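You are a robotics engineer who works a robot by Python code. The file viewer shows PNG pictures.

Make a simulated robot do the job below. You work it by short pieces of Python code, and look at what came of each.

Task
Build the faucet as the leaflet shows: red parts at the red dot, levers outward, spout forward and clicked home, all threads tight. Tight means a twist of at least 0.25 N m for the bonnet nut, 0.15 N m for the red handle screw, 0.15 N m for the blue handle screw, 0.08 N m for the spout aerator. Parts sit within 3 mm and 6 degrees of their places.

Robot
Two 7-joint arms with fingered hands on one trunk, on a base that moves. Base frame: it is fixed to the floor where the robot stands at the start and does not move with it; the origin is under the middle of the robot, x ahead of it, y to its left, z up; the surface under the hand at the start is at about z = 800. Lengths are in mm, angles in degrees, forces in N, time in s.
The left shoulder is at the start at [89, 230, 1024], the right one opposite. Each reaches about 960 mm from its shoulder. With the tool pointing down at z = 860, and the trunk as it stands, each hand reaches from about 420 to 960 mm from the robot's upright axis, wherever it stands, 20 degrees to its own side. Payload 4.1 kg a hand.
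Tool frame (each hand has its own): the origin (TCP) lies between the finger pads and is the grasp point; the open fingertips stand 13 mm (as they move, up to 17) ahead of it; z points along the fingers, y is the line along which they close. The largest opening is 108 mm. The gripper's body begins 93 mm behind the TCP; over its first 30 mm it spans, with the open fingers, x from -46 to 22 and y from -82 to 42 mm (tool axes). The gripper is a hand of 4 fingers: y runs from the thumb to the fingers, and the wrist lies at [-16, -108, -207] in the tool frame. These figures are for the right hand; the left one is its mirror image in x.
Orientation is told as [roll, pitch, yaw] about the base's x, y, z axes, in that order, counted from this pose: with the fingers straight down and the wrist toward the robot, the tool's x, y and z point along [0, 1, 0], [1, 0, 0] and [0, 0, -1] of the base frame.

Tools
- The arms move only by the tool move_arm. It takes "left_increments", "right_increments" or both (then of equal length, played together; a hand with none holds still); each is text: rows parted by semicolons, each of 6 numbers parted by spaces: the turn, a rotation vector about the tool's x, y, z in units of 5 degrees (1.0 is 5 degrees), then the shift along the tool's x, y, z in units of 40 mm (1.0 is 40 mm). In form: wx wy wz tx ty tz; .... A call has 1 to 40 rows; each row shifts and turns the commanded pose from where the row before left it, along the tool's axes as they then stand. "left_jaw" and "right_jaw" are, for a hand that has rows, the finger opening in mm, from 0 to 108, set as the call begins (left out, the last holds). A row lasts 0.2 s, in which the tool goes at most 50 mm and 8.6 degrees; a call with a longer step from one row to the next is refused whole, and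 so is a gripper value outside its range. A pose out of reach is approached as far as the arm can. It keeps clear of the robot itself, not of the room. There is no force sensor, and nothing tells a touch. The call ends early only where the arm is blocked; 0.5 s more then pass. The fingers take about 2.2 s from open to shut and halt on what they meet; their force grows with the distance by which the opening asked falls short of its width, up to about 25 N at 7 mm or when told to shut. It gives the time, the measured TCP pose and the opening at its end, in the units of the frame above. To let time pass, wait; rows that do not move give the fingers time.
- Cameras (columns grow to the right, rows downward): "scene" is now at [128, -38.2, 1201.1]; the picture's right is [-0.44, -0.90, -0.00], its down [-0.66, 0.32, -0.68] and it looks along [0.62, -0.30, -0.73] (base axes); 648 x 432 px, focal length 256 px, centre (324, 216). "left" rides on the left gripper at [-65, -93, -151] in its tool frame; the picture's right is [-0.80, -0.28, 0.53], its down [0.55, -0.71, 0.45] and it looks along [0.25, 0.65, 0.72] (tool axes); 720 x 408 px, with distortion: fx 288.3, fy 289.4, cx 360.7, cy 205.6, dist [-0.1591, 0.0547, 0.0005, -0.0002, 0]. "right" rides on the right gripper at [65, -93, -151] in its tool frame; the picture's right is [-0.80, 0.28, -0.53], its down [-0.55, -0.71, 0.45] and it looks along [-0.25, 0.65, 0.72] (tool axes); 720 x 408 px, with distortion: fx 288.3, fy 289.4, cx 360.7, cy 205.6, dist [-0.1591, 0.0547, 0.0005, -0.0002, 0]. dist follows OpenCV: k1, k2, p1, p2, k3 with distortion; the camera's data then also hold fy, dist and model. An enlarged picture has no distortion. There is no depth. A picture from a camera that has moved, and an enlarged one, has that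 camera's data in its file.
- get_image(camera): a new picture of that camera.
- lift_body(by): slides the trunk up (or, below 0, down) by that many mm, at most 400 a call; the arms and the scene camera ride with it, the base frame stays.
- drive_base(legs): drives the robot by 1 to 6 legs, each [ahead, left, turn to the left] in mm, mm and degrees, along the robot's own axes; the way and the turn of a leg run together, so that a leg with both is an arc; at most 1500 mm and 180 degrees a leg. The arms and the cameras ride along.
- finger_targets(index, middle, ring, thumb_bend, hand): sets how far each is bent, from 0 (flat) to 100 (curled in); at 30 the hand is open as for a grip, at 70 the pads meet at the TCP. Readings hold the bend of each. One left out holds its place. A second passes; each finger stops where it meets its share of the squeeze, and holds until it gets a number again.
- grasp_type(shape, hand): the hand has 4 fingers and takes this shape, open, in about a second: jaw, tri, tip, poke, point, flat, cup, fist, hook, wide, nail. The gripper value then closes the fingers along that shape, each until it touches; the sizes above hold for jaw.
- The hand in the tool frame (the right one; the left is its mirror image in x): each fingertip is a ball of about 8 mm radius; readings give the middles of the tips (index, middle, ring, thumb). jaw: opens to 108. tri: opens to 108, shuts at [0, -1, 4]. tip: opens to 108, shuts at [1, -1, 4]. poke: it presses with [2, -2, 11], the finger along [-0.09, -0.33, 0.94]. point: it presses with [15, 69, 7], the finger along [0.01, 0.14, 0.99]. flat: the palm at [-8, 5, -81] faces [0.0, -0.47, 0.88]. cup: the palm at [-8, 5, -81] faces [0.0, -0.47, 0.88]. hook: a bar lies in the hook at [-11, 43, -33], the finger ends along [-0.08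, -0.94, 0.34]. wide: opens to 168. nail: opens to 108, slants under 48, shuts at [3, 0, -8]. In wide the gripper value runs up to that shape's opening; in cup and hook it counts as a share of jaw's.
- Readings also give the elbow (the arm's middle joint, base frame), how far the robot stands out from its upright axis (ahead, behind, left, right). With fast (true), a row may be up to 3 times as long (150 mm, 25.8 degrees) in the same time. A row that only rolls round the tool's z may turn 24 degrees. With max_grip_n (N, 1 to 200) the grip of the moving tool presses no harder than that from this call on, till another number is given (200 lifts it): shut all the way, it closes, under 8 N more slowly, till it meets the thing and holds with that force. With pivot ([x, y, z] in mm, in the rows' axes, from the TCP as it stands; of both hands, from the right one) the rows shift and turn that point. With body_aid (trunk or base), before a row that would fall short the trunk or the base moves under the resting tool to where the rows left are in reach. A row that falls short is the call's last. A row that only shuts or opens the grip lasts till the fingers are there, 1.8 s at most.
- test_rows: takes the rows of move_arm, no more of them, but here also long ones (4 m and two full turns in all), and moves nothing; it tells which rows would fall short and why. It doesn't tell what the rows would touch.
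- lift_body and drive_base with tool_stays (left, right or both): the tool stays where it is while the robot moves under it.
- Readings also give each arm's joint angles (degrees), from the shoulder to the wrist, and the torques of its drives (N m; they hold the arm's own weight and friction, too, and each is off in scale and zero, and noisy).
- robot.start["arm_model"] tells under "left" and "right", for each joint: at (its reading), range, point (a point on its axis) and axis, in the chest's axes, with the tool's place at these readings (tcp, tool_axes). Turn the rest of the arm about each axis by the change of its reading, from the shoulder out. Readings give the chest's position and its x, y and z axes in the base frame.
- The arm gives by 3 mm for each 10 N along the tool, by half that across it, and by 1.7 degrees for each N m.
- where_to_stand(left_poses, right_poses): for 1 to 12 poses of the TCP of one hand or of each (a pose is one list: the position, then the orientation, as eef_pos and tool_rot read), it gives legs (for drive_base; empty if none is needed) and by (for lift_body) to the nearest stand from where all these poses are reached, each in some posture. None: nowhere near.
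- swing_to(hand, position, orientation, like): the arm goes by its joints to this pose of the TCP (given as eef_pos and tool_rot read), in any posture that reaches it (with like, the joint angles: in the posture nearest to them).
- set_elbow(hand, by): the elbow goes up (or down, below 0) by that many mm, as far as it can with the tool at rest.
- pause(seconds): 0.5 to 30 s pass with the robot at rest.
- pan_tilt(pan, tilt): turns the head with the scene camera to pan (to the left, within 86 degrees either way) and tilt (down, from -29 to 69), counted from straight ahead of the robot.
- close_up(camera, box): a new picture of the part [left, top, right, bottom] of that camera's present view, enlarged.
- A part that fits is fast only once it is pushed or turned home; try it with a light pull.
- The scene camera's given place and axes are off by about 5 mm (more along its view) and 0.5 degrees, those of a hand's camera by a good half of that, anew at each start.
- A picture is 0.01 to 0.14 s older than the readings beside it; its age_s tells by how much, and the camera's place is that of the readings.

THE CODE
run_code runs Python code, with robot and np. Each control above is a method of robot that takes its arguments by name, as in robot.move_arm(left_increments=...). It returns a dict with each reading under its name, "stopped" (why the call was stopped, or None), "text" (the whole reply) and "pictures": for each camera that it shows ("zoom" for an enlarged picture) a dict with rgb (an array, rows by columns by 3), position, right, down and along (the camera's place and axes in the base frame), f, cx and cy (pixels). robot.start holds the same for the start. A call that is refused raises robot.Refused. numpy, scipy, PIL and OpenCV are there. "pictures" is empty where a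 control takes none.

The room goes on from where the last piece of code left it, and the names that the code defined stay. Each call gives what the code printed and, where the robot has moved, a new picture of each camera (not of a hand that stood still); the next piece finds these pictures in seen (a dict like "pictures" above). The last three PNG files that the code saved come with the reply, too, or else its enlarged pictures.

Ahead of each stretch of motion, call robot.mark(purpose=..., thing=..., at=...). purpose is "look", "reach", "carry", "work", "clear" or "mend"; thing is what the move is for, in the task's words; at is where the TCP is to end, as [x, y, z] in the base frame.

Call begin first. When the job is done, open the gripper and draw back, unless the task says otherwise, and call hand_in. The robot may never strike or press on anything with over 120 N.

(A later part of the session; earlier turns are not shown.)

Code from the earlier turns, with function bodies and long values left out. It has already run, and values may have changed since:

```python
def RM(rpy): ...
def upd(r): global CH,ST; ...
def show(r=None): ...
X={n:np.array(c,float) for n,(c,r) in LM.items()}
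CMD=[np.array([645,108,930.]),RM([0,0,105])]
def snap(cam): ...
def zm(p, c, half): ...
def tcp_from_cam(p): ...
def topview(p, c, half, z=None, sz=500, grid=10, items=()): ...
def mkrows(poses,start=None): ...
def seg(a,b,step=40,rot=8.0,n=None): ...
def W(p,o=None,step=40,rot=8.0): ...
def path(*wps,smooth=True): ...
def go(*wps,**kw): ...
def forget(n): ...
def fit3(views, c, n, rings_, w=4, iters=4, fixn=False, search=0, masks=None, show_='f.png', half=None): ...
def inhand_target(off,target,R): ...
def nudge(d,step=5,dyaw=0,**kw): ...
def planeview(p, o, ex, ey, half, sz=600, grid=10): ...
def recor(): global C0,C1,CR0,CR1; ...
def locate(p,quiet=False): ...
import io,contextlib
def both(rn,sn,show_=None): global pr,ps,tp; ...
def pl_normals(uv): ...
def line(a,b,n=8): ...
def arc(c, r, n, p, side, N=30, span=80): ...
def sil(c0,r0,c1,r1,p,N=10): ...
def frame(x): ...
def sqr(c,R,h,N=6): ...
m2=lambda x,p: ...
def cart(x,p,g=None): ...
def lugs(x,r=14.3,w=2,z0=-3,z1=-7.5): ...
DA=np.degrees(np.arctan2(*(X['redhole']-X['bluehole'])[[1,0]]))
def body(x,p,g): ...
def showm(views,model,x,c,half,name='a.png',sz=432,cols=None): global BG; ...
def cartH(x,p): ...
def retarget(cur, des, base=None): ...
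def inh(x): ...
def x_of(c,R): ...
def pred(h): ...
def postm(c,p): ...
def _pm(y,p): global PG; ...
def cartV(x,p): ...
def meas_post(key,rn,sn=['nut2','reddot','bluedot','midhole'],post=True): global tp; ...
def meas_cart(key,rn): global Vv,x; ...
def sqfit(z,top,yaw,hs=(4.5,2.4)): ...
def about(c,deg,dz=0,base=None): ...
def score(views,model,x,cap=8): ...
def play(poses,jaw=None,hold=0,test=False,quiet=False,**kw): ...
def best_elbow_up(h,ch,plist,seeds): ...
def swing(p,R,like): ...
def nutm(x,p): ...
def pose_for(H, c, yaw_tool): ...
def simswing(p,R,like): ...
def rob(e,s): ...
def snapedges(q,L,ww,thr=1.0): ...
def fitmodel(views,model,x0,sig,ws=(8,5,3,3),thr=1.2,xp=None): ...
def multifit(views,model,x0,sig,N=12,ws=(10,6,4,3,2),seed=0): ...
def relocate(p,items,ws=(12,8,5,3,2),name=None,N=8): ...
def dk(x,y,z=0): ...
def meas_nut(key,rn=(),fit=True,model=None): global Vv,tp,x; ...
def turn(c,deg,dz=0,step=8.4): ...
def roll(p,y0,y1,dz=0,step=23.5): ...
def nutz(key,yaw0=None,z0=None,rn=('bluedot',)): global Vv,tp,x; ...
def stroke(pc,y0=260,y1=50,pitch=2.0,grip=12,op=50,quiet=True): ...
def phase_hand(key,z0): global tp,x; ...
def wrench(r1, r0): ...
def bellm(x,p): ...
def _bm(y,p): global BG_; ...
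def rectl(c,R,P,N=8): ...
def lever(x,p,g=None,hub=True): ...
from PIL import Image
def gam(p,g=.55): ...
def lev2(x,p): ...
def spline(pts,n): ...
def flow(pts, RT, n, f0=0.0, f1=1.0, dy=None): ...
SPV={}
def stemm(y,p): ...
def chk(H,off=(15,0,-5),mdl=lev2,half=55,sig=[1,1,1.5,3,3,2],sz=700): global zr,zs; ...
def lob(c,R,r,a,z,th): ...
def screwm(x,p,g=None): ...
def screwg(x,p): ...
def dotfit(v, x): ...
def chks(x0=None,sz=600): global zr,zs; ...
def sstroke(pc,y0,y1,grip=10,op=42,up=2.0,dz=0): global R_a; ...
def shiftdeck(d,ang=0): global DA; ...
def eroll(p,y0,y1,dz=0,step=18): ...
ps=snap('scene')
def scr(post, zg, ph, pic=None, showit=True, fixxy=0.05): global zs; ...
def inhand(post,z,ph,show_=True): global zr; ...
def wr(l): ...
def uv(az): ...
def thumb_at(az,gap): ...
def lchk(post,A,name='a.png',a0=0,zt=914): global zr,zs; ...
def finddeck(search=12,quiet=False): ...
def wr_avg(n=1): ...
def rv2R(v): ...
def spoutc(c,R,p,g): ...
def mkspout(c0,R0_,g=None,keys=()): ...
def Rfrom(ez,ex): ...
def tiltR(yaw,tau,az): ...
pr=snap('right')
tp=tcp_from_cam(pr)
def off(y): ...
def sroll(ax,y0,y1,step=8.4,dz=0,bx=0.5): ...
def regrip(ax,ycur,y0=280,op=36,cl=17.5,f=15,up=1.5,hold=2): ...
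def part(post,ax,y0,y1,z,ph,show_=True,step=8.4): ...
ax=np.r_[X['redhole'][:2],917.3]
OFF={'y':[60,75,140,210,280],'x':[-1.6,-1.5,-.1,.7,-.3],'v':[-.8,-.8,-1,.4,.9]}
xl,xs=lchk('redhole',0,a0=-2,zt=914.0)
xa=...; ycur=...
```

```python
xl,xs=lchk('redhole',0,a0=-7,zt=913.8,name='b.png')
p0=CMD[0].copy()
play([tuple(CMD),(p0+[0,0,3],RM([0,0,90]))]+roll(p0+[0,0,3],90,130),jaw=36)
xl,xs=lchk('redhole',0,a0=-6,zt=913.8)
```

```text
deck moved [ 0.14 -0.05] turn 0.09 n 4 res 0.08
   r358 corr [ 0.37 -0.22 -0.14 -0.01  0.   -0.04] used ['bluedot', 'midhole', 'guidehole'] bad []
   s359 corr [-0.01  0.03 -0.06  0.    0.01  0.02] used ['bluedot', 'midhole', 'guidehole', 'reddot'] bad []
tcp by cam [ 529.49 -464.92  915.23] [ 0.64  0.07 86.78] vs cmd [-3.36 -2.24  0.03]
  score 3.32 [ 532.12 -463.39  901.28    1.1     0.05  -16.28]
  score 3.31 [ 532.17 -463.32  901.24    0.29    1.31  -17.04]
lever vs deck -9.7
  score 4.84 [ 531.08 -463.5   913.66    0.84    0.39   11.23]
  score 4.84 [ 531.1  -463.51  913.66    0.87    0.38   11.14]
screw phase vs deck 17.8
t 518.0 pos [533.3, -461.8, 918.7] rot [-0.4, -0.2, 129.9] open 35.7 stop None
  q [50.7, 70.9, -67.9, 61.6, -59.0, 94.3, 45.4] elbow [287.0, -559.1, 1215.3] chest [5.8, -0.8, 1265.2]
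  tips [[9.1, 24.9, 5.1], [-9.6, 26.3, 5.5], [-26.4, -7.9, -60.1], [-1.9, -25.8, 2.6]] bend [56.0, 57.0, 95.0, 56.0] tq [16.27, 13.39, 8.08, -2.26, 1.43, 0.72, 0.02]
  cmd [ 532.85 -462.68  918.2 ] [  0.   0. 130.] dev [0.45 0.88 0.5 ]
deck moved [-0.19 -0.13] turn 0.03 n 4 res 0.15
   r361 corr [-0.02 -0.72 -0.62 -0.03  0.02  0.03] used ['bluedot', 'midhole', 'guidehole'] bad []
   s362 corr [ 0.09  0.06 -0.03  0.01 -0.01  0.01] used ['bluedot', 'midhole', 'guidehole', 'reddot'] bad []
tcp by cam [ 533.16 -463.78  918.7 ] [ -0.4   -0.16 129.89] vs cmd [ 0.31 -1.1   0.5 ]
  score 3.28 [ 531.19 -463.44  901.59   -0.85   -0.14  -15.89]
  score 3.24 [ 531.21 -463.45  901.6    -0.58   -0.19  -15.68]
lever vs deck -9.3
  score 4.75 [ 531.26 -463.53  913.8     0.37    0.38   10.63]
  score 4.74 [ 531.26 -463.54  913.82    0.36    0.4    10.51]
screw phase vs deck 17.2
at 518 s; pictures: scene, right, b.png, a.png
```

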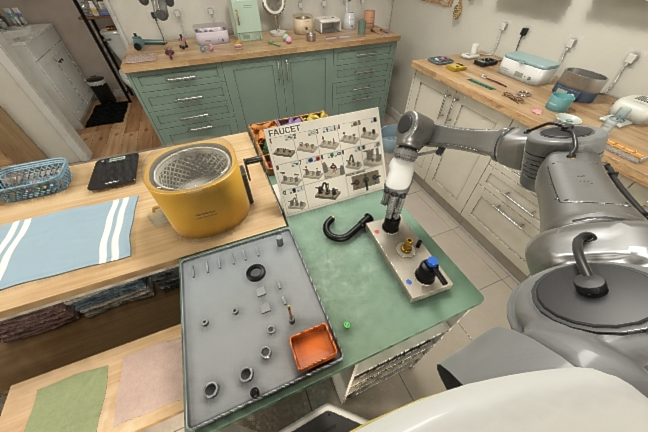

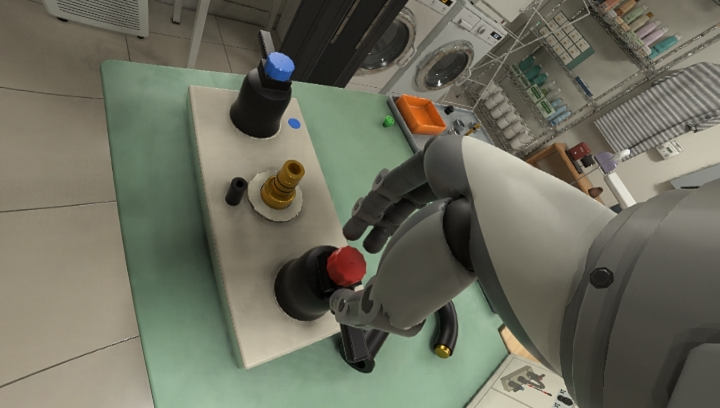

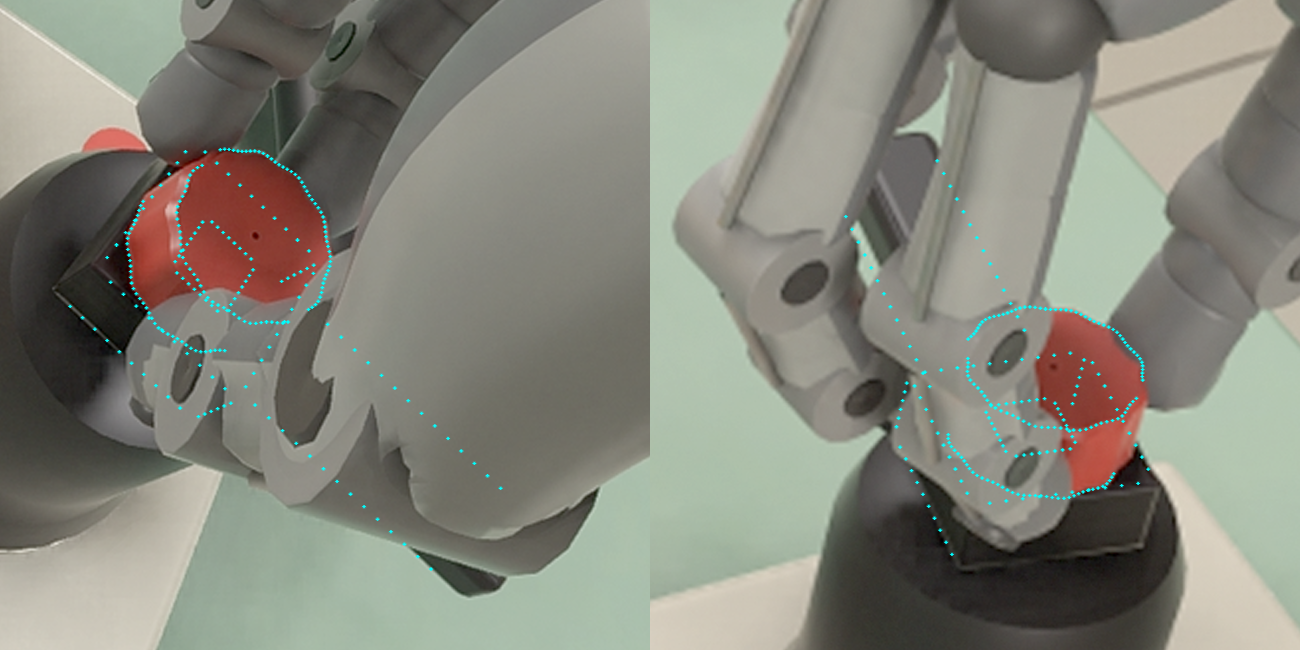

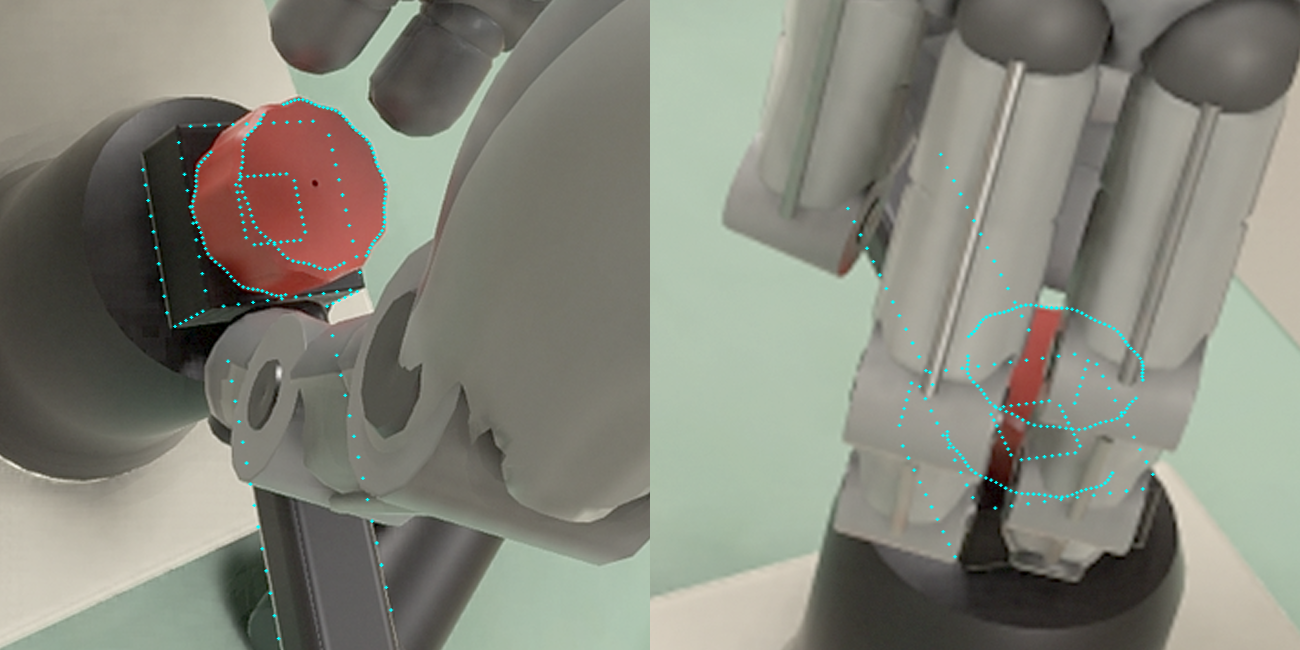

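```python
A0=DA; yw=A0+90; Rw=RM([0,0,yw]); cB=np.r_[X['redhole'][:2],0]
def thumb_at(az,gap): 
    t=cB+48*uv(az)+(14.5+gap)*uv(az-90)+[0,0,897.6]; return t-Rw@np.array([-2,-27.5,2.7])-off(yw)
ps_,pm_,pe_=thumb_at(A0-9.3,4),thumb_at(A0-3,-.5),thumb_at(A0+1.5,-.5); p0=CMD[0].copy()
robot.mark(purpose='mend',thing='lever',at=pe_.round(1).tolist())
P=flow([p0+[0,0,7],p0+[8,-1,14],ps_+[-14,0,29],ps_+[-1,0,16],ps_],Rw,10,.1,.75)+seg((ps_,Rw),(pm_,Rw),step=2.5)
play(P,jaw=39,max_grip_n=16); w=wr(ST)[1]; print(w)
xl,xs=lchk('redhole',0,a0=-5,zt=913.8)
```

```text
max step 9.8 max rot 7.16
t 521.3 pos [578.9, -457.0, 899.8] rot [0.2, 0.0, 83.7] open 38.5 stop None
  q [43.0, 72.9, -62.8, 64.1, -48.6, 69.0, 78.9] elbow [259.0, -572.2, 1201.7] chest [5.6, -3.1, 1264.6]
  tips [[9.5, 27.0, 5.5], [-9.1, 28.0, 4.5], [-26.4, -7.9, -60.1], [-2.2, -27.7, 3.5]] bend [55.0, 55.0, 95.0, 55.0] tq [15.2, 15.23, 9.14, -1.64, 1.73, 0.16, -0.03]
  cmd [ 578.57 -456.87  900.3 ] [ 0.    0.   83.46] dev [ 0.33 -0.13 -0.5 ]
[-0.62  0.97 -0.03 -0.02]
deck moved [-0.    0.03] turn 0.01 n 4 res 0.14
   r364 corr [-0.1  -1.42  0.53 -0.01  0.05  0.09] used ['bluedot', 'midhole', 'guidehole'] bad []
   s365 corr [-0.01  0.04  0.03  0.    0.    0.01] used ['bluedot', 'midhole', 'guidehole', 'reddot'] bad []
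tcp by cam [ 578.07 -458.59  900.33] [ 0.18  0.06 83.73] vs cmd [-0.5  -1.72  0.03]
  score 4.65 [ 531.35 -463.45  901.64    0.11   -0.74   -9.94]
  score 4.65 [ 531.32 -463.45  901.63    0.13   -0.7    -9.93]
lever vs deck -3.4
  score 7.52 [ 531.19 -463.47  913.75    0.54   -0.13   10.01]
  score 7.52 [ 531.19 -463.48  913.74    0.54   -0.14   10.02]
screw phase vs deck 16.6
at 521 s; pictures: scene, right, a.png
```

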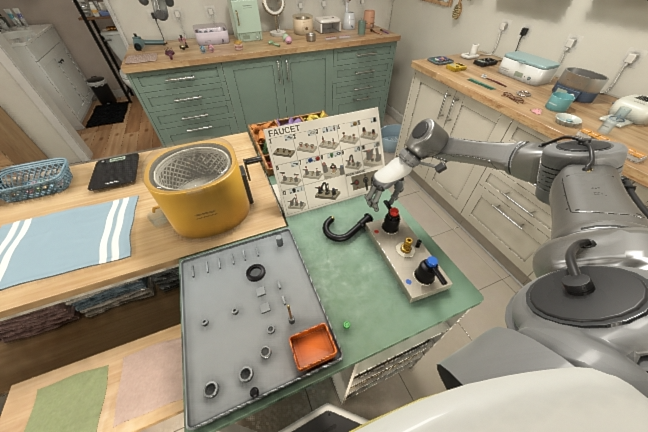

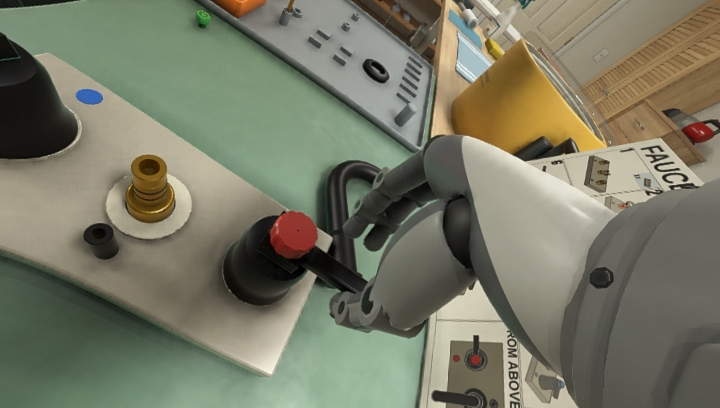

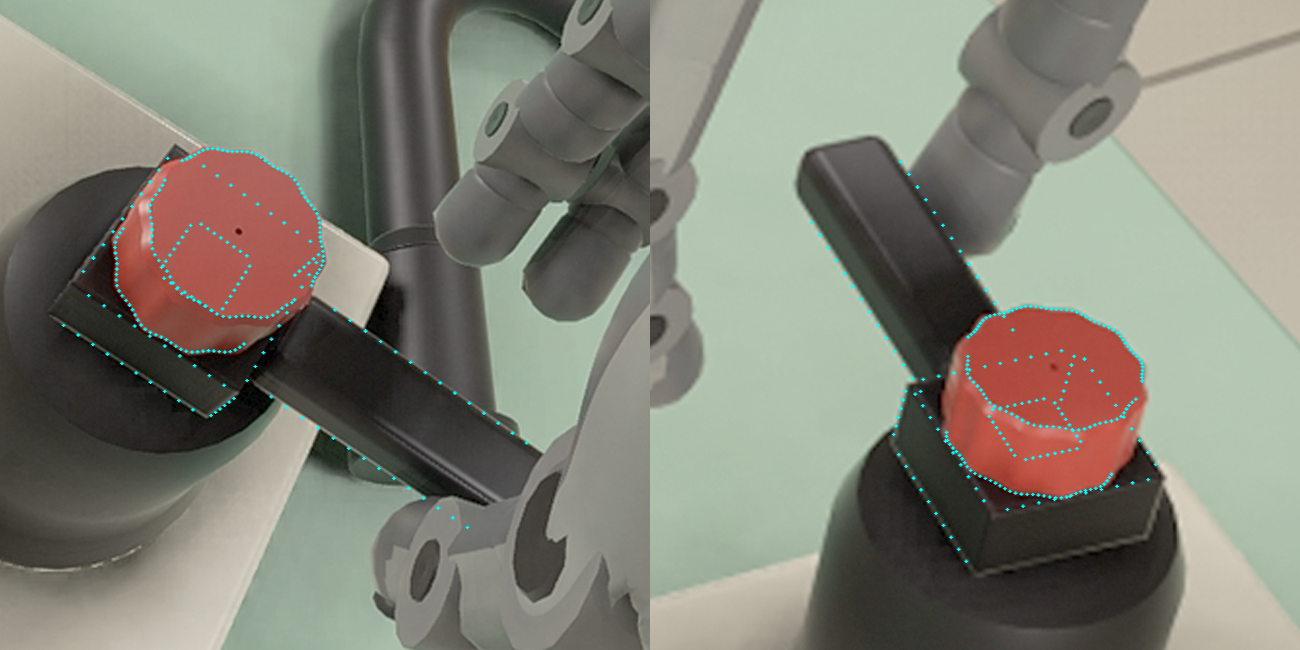

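```python
play(seg(tuple(CMD),(pe_+0.6*uv(A0+90),Rw),step=2),quiet=True); print(wr(ST)[1])
xl,xs=lchk('redhole',0,a0=0,zt=913.8,name='b.png')
ax[2]=916.1; p0=CMD[0].copy(); R1=RM([0,0,140]); p1=ax-off(140)-.3*R1[:,0]
robot.mark(purpose='work',thing='red handle screw',at=p1.round(1).tolist())
play(flow([p0+[-.5,-3,12],p0+[-12,-6,30],p1+[6,0,17],p1],R1,10,.2,.9),quiet=True)
play([],jaw=13.5,hold=4,max_grip_n=25,quiet=True); ycur=140
with contextlib.redirect_stdout(io.StringIO()): xa=inhand('redhole',913.8,xs[5],False)
print(inh(xa)[0],xa[5]%30,wr(ST)[1])
for y1 in (128,118,109,100):
    xa,ok=part('redhole',ax,ycur,y1,913.75,xa[5],step=5); ycur=y1; print('   phase',xa[5]%30,wr(ST)[0].round(2),ST['right_fingertips'])
    if abs(inh(xa)[0][0])>2.2 or wr(ST)[1][3]>.25 or np.abs(wr(ST)[1][:2]).max()>4.5: break
```

```text
[-0.15  0.02  0.    0.05]
deck moved [-0.01  0.16] turn 0.02 n 4 res 0.14
   r367 corr [ 0.08 -1.47 -0.9  -0.04 -0.   -0.02] used ['bluedot', 'midhole'] bad []
   s368 corr [-0.02  0.02  0.05  0.01  0.01  0.01] used ['bluedot', 'midhole', 'guidehole', 'reddot'] bad []
tcp by cam [ 578.96 -454.27  899.63] [ 0.28  0.03 83.7 ] vs cmd [-1.25 -1.6  -0.67]
  score 4.75 [ 531.05 -463.7   901.87    0.28   -1.49   -4.37]
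  score 4.75 [ 531.06 -463.7   901.88    0.32   -1.51   -4.37]
lever vs deck 2.2
  score 7.49 [ 530.91 -463.59  913.75    0.73    0.08   10.12]
  score 7.49 [ 530.91 -463.59  913.75    0.73    0.07   10.11]
screw phase vs deck 16.7
max step 12.9 max rot 8.08
[0.3  0.97 1.26] 9.737629864313686 [-0.67  3.79 -0.08 -0.21]
deck moved [0.04 0.05] turn -0.01 n 4 res 0.07
yaw 128 rot [0.0, -0.5, 128.1] LAG 1.0 in hand [0.35 0.82 1.22] z 913.69 F [0.9 2.8] Mz 0.02 open 18.6 t 527.5 cam-cmd [ 0.1 -1.8 -1.2]
   phase 28.73560053394992 [0.21 0.53 0.09] [[10.0, 14.9, 4.2], [-10.2, 14.9, 2.9], [-27.6, -3.9, -70.9], [0.0, -17.6, 2.7]]
deck moved [ 0.05 -0.04] turn 0.10 n 4 res 0.08
yaw 118 rot [0.3, -0.2, 118.4] LAG -0.3 in hand [-0.05  0.91  1.3 ] z 913.69 F [-0.8  4.7] Mz 0.11 open 19.3 t 529.2 cam-cmd [-0.5 -2.1 -1.1]
   phase 18.447225026886777 [0.8  0.33 0.12] [[8.8, 16.2, 3.6], [-10.2, 14.9, 2.9], [-27.6, -3.9, -70.9], [0.0, -17.6, 2.7]]
at 529 s; pictures: scene, right, b.png, a.png
```

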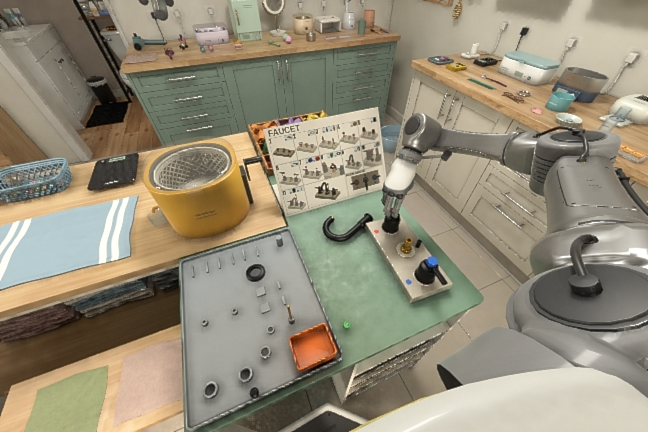

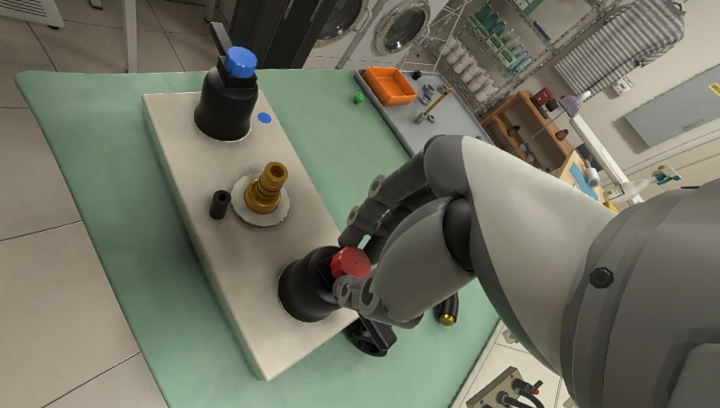

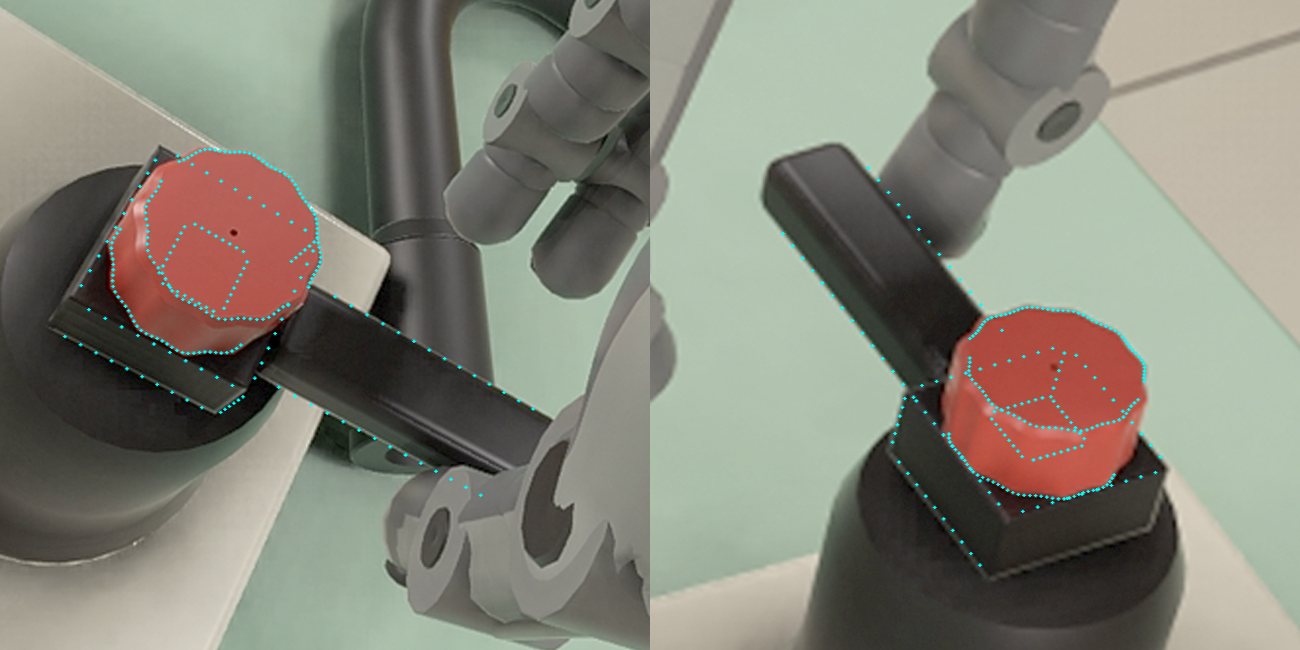

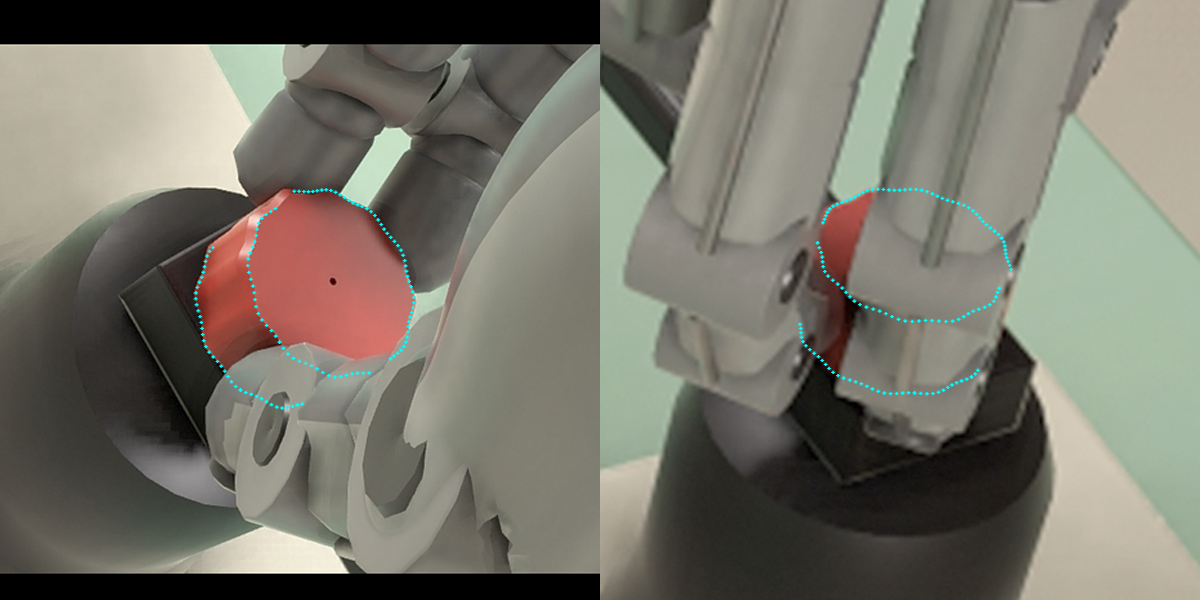

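```python
ax[2]=917.2; OFF['v']=[-1.3,-1.5,-1.7,.4,.9]
def levang(post,A,a0=0):
    c=np.r_[X[post][:2],905]; A=A+DA; v1=gam(zm(ps,c+20*uv(A),52),.6); v2=gam(zm(pr,c+20*uv(A),52),.6)
    with contextlib.redirect_stdout(io.StringIO()): xl=multifit([v1,v2],lev2,[*c[:2],901.8,0,0,A+a0],[.3,.3,.3,1,1,4],N=10)
    return xl[5]-A
print('lever',levang('redhole',0))
for y1 in (109,100):
    xa,ok=part('redhole',ax,ycur,y1,913.7,xa[5],step=4.5); ycur=y1; la=levang('redhole',0); print('   phase',xa[5]%30,wr(ST)[0].round(2),'lever %.1f'%la)
    if abs(inh(xa)[0][0])>2.2 or wr(ST)[1][3]>.27 or abs(wr(ST)[1][0])>4.5 or la<-3.5: break
```

```text
lever 2.6730112447163306
deck moved [0.1  0.09] turn 0.07 n 4 res 0.10
yaw 109 rot [0.2, 0.1, 109.4] LAG 2.7 in hand [0.36 0.45 1.4 ] z 913.71 F [-1.7  8.4] Mz 0.08 open 19.0 t 530.1 cam-cmd [-0.7 -2.2 -2.1]
   phase 12.114406781023838 [1.47 0.4  0.11] lever -3.2
deck moved [0.12 0.02] turn 0.10 n 4 res 0.08
yaw 100 rot [0.4, -0.2, 100.3] LAG -2.8 in hand [-0.46  0.52  1.6 ] z 913.61 F [-2.  9.] Mz 0.17 open 19.0 t 531.2 cam-cmd [-1.8 -2.3 -2. ]
   phase 0.2709740994220553 [1.65 0.11 0.18] lever -8.8
at 531 s; pictures: scene, right, a.png
```

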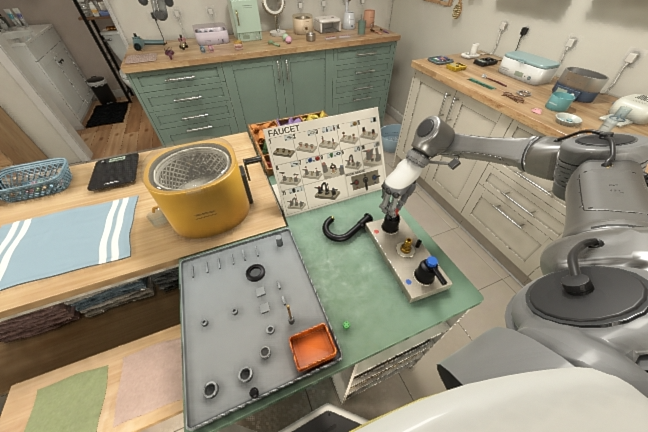

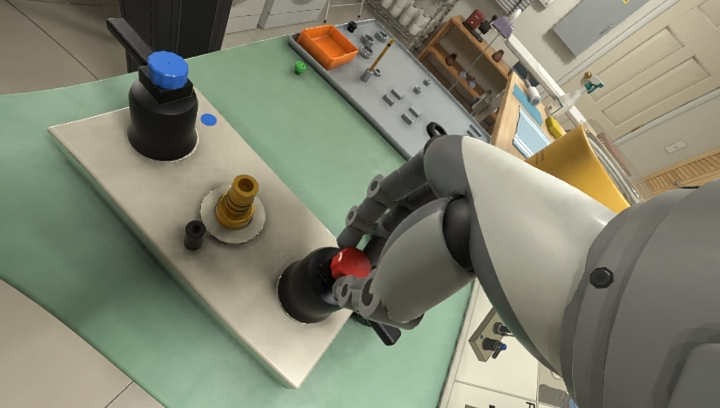

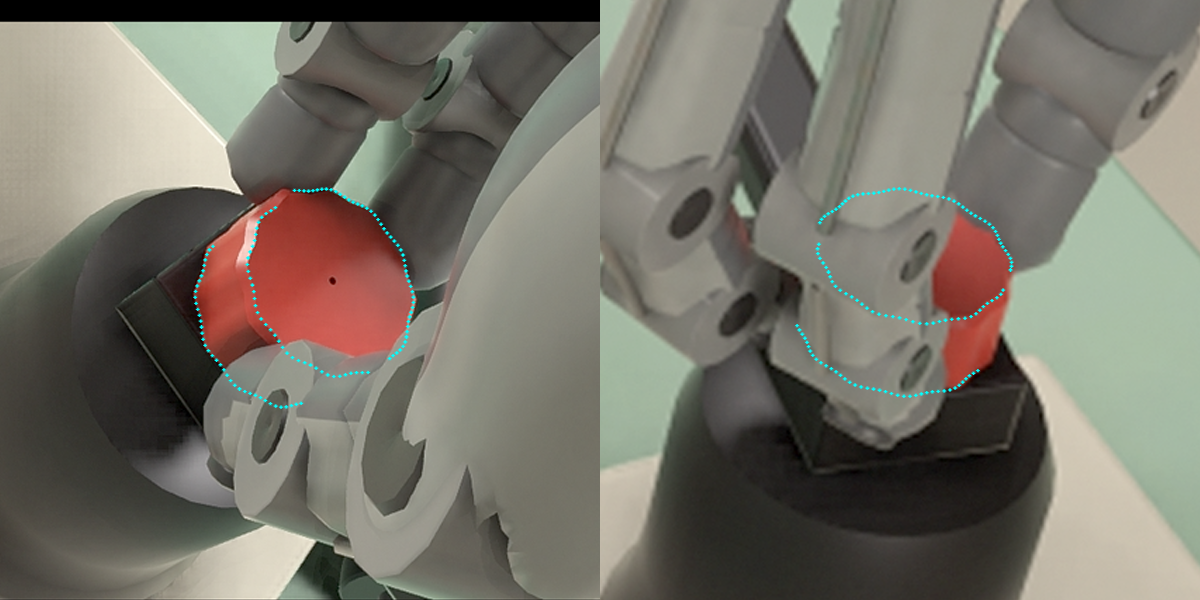

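```python
p0=CMD[0].copy()
ps_,pm_,pe_=thumb_at(A0-9.3,4),thumb_at(A0-4,-.5),thumb_at(A0+1.2,-.5)
robot.mark(purpose='mend',thing='lever',at=pe_.round(1).tolist())
P=[tuple(CMD)]+flow([p0+[0,0,7],p0+[8,-1,14],ps_+[-14,0,29],ps_+[-1,0,16],ps_],Rw,10,.1,.75)+seg((ps_,Rw),(pm_,Rw),step=2.5)
play(P,jaw=39,max_grip_n=16); w=wr(ST)[1]; print(w)
xl,xs=lchk('redhole',0,a0=-5,zt=913.7)
```

```text
max step 9.8 max rot 2.55
t 535.7 pos [576.8, -457.8, 899.5] rot [0.0, -0.2, 83.3] open 41.0 stop None
  q [42.3, 73.2, -62.2, 64.8, -48.7, 68.5, 79.4] elbow [257.9, -575.2, 1203.1] chest [5.1, -2.1, 1264.8]
  tips [[8.8, 26.8, 4.0], [-8.7, 27.2, 3.6], [-26.7, -8.0, -60.5], [-3.2, -31.5, 3.2]] bend [56.0, 55.0, 95.0, 54.0] tq [15.68, 13.93, 9.14, -0.78, 1.82, 0.01, -0.03]
  cmd [ 578.18 -456.95  900.3 ] [ 0.    0.   83.46] dev [-1.38 -0.85 -0.8 ]
[-1.23  1.3  -0.03  0.  ]
deck moved [0.03 0.04] turn 0.00 n 4 res 0.06
   r384 corr [ 0.93 -0.41 -0.15 -0.06  0.09  0.04] used ['bluedot', 'midhole', 'guidehole'] bad []
   s385 corr [ 0.02 -0.04 -0.04 -0.    0.    0.  ] used ['bluedot', 'midhole', 'guidehole', 'reddot'] bad []
tcp by cam [ 576.09 -458.52  900.34] [ 0.07 -0.04 83.29] vs cmd [-2.09 -1.56  0.04]
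  score 4.87 [ 531.39 -463.47  901.45    0.14   -0.85  -14.16]
  score 4.87 [ 531.39 -463.47  901.47    0.12   -0.92  -14.15]
lever vs deck -7.6
  score 7.52 [ 531.22 -463.52  913.56    0.49   -0.13   32.26]
  score 7.52 [ 531.22 -463.52  913.56    0.49   -0.12    2.46]
screw phase vs deck 8.8
at 536 s; pictures: scene, right, a.png
```

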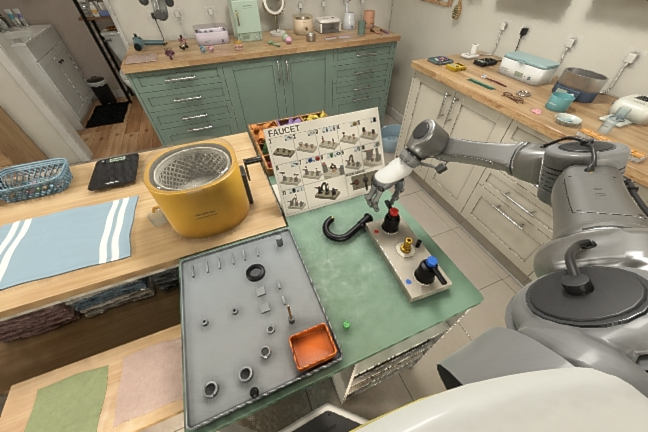

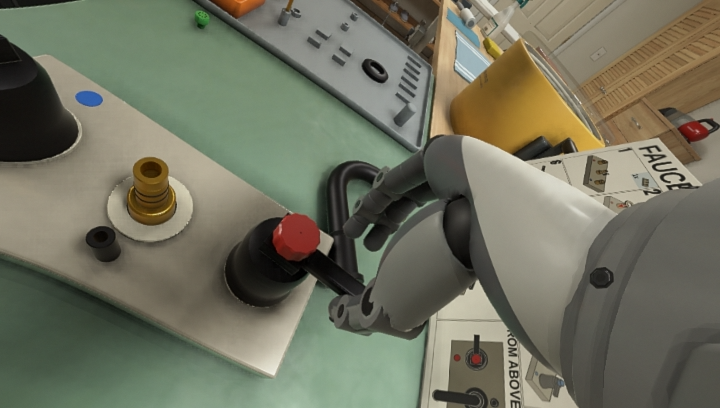

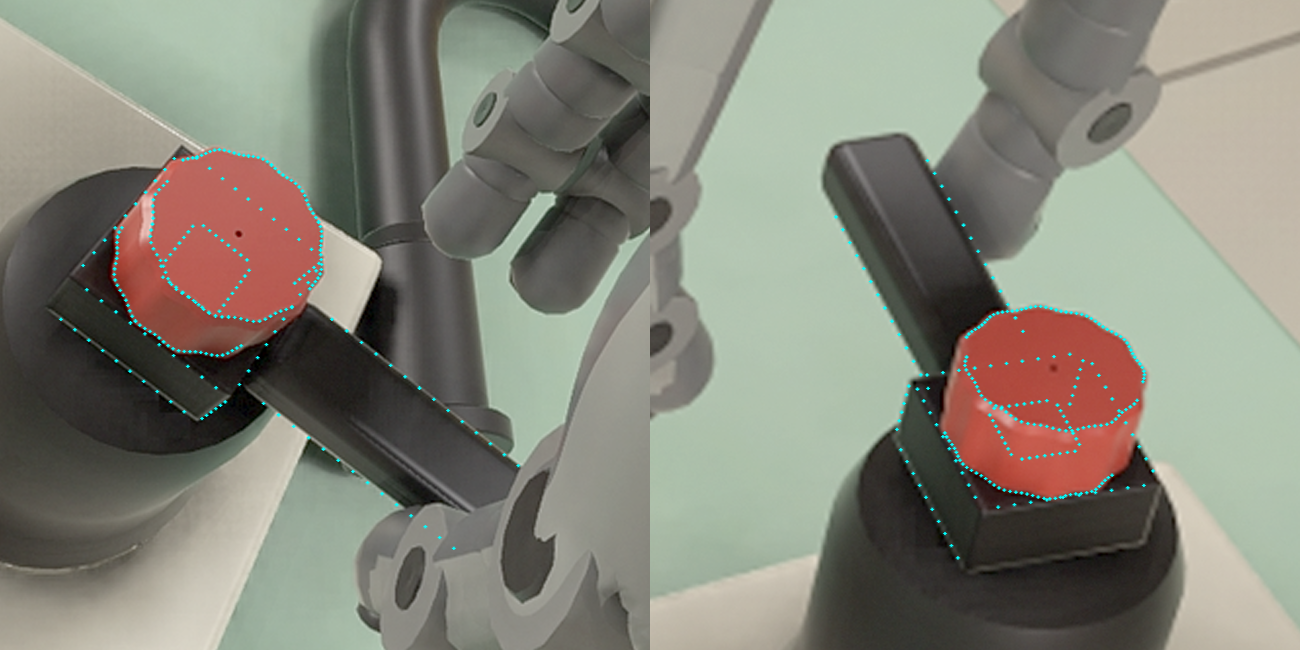

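```python
for k in range(2):
    play(seg(tuple(CMD),(CMD[0]+4*uv(A0+90),Rw),step=2),quiet=True); w=wr(ST)[1]; print(w,ST['right_fingertips'][3],np.array(ST['right_eef_pos'])-CMD[0])
    xl,xs=lchk('redhole',0,a0=xl[5]-DA+1,zt=913.7)
    if xl[5]-DA>-2 or w[1]>6: break
```

```text
[ 0.75  3.38 -0.09  0.01] [-1.4, -29.3, 3.1] [-0.74 -1.52  0.8 ]
deck moved [-0.02  0.08] turn 0.02 n 4 res 0.13
   r387 corr [-0.32  0.39 -0.01  0.01  0.02 -0.01] used ['bluedot', 'midhole', 'guidehole'] bad []
   s388 corr [-0.01  0.04  0.05  0.01  0.01  0.01] used ['bluedot', 'midhole', 'guidehole', 'reddot'] bad []
tcp by cam [ 577.44 -455.52  900.58] [ 0.01 -0.06 83.33] vs cmd [-1.2  -2.54  0.28]
  score 4.67 [ 531.34 -463.56  901.37   -0.16   -0.92   -7.96]
  score 4.48 [ 531.32 -463.64  901.49   -0.12   -1.34   -7.89]
lever vs deck -1.4
  score 7.63 [ 531.21 -463.6   913.56    0.66   -0.02    8.52]
  score 7.63 [ 531.21 -463.6   913.56    0.65   -0.03    8.51]
screw phase vs deck 15.1
at 537 s; pictures: scene, right, a.png
```

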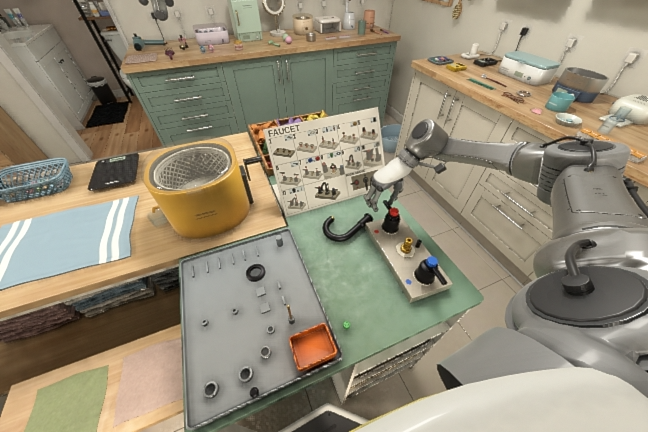

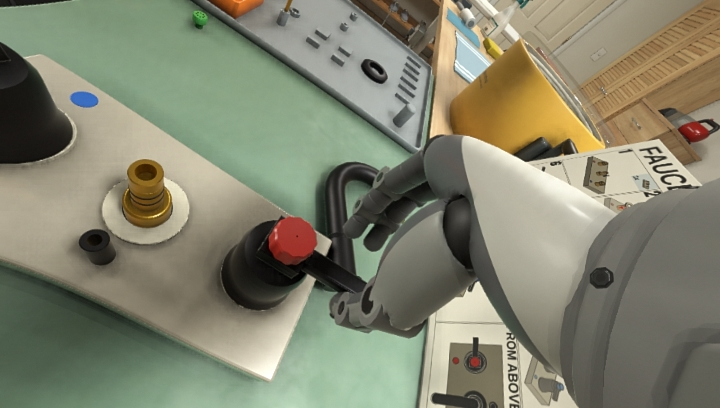

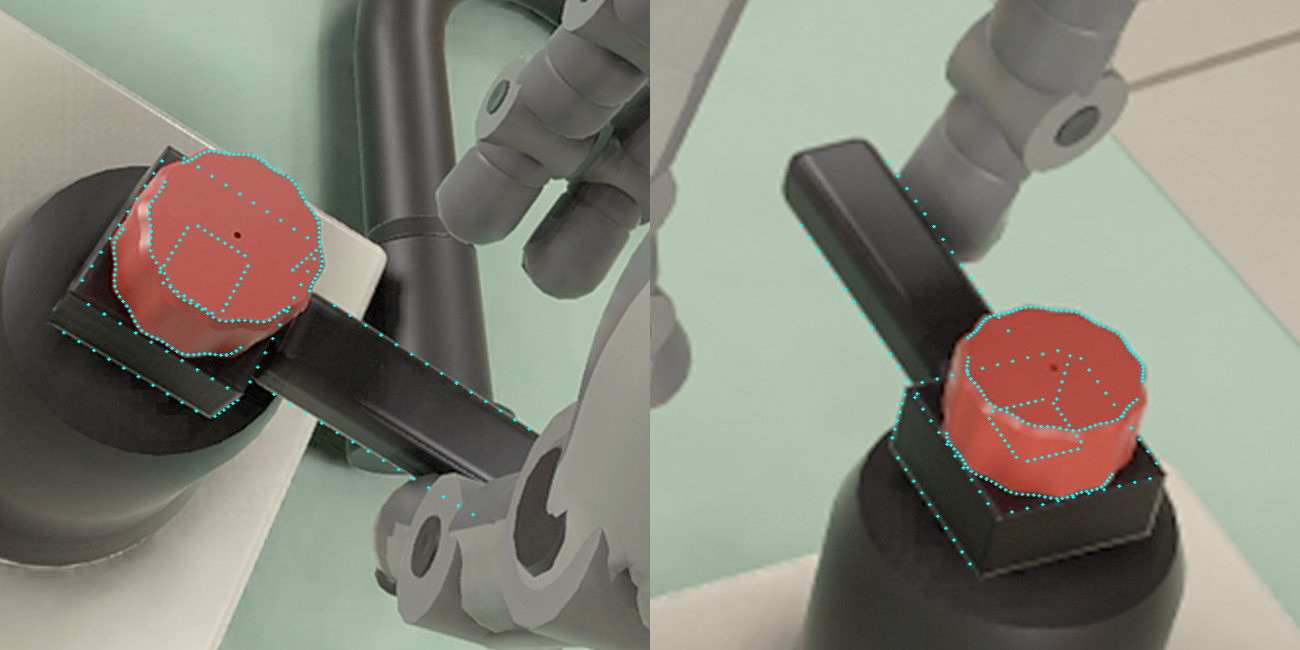

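```python
OFF['v']=[-1.0,-1.1,-1.2,.4,.9]
ax[2]=916.6; p0=CMD[0].copy(); R1=RM([0,0,158]); p1=ax-off(158)-.3*R1[:,0]
robot.mark(purpose='work',thing='red handle screw',at=p1.round(1).tolist())
play(flow([p0+[-.5,-6,10],p0+[-12,-8,30],p1+[6,0,17],p1],R1,11,.15,.95),quiet=True); ycur=158
with contextlib.redirect_stdout(io.StringIO()): xa=inhand('redhole',913.6,xs[5],True)
print(inh(xa)[0],(xa[5]-DA)%30,wr(ST)[1],tp[0]-CMD[0],'lever',levang('redhole',0,-2)); show()
```

```text
max step 11.4 max rot 8.47
[-0.13  0.13  2.68] 15.764375040462241 [-0.07 -0.76  0.01  0.05] [ 0.19 -1.3  -0.2 ] lever -1.5516510180047351
t 540.0 pos [531.4, -462.2, 914.8] rot [0.0, -0.4, 158.0] open 39.6 stop None
  q [56.3, 67.0, -72.0, 60.6, -71.0, 104.0, 25.0] elbow [319.3, -538.4, 1216.5] chest [5.3, -1.9, 1264.3]
  tips [[8.8, 26.8, 4.0], [-8.7, 27.2, 3.6], [-26.7, -8.0, -60.5], [-2.4, -27.0, 2.5]] bend [56.0, 55.0, 95.0, 55.0] tq [16.29, 12.52, 7.83, -1.97, 1.25, 0.65, 0.03]
at 540 s; pictures: scene, right, a.png
```

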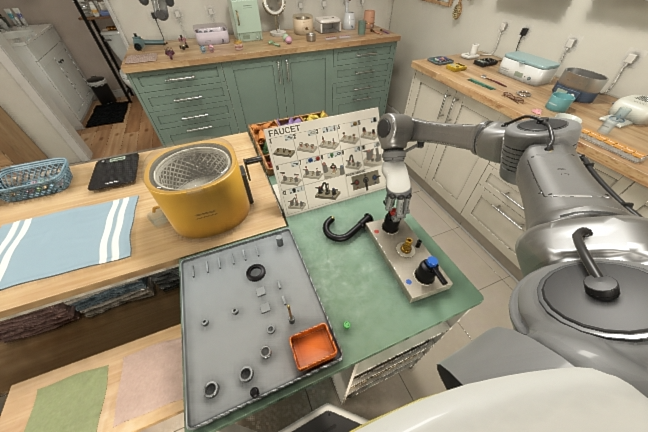

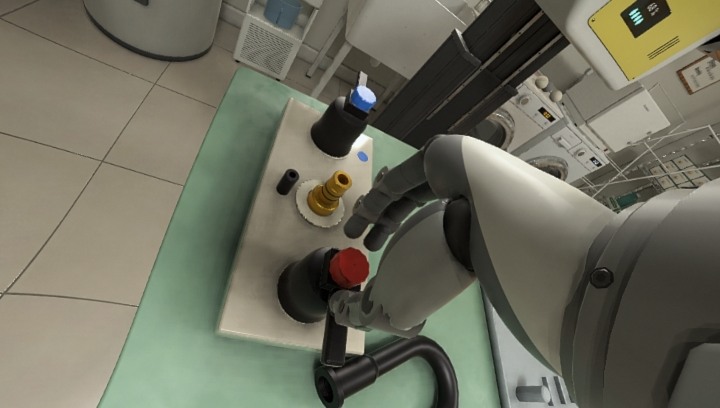

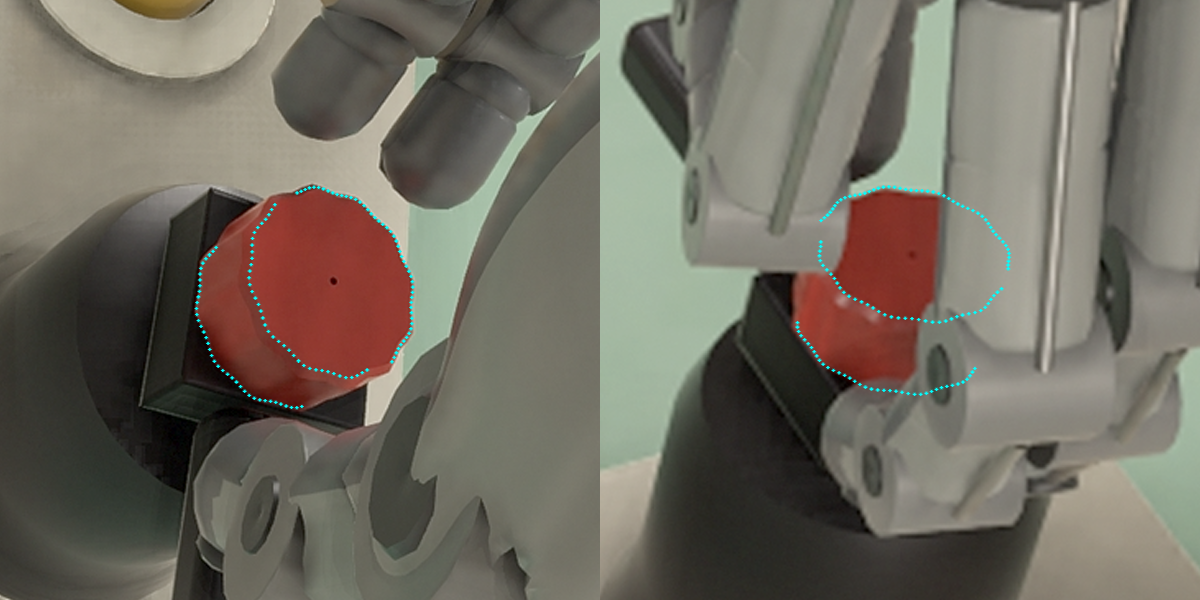

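```python
ax[2]=916.1
play([(ax-off(158)-.4*R1[:,0],R1)],jaw=13.5,hold=4,max_grip_n=25,quiet=True)
with contextlib.redirect_stdout(io.StringIO()): xa=inhand('redhole',913.6,xa[5],False)
print(inh(xa)[0],(xa[5]-DA)%30,wr(ST)[1],tp[0]-CMD[0])
for y1 in (150,142,134,126):
    xa,ok=part('redhole',ax,ycur,y1,913.6,xa[5],step=4); ycur=y1; la=levang('redhole',0,-2); print('   phase vs deck %.1f'%((xa[5]-DA)%30),wr(ST)[0].round(2),'lever %.1f'%la)
    if abs(inh(xa)[0][0])>2.2 or wr(ST)[1][3]>.3 or abs(wr(ST)[1][0])>4.5 or la<-4.5: break
```

```text
[-0.19  0.69  2.74] 15.787625604232424 [ 0.78  1.84 -0.03 -0.06] [ 0.49 -1.56  0.09]
deck moved [0.02 0.  ] turn 0.01 n 4 res 0.07
yaw 150 rot [0.2, 0.0, 150.2] LAG 4.4 in hand [-0.32  0.69  2.73] z 913.51 F [-1.5  1.5] Mz 0.03 open 19.2 t 543.2 cam-cmd [ 0.2 -2.   0.1]
   phase vs deck 12.1 [ 0.43  0.08 -0.01] lever -1.9
deck moved [0.03 0.15] turn 0.09 n 4 res 0.08
yaw 142 rot [-0.1, -0.3, 142.0] LAG 1.3 in hand [-0.28  0.51  2.54] z 913.48 F [-2.3  2. ] Mz 0.06 open 18.5 t 544.1 cam-cmd [-0.1 -2.1 -0.1]
   phase vs deck 5.5 [ 0.65 -0.01 -0.01] lever -1.8
deck moved [-0.03  0.21] turn 0.05 n 4 res 0.04
yaw 134 rot [0.0, 0.0, 134.2] LAG 0.8 in hand [-0.18  0.19  2.3 ] z 913.59 F [-1.8  1.7] Mz 0.09 open 18.5 t 545.0 cam-cmd [-0.4 -1.8 -0.2]
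   phase vs deck 28.3 [ 0.53 -0.06  0.03] lever -2.4
deck moved [0.07 0.05] turn 0.09 n 4 res 0.06
yaw 126 rot [0.2, -0.2, 126.3] LAG 0.9 in hand [-0.08  0.14  2.23] z 913.52 F [-1.9  2.3] Mz 0.15 open 18.6 t 545.9 cam-cmd [-0.6 -1.8 -0.4]
   phase vs deck 21.2 [ 0.64 -0.09  0.08] lever -2.8
at 546 s; pictures: scene, right, a.png
```

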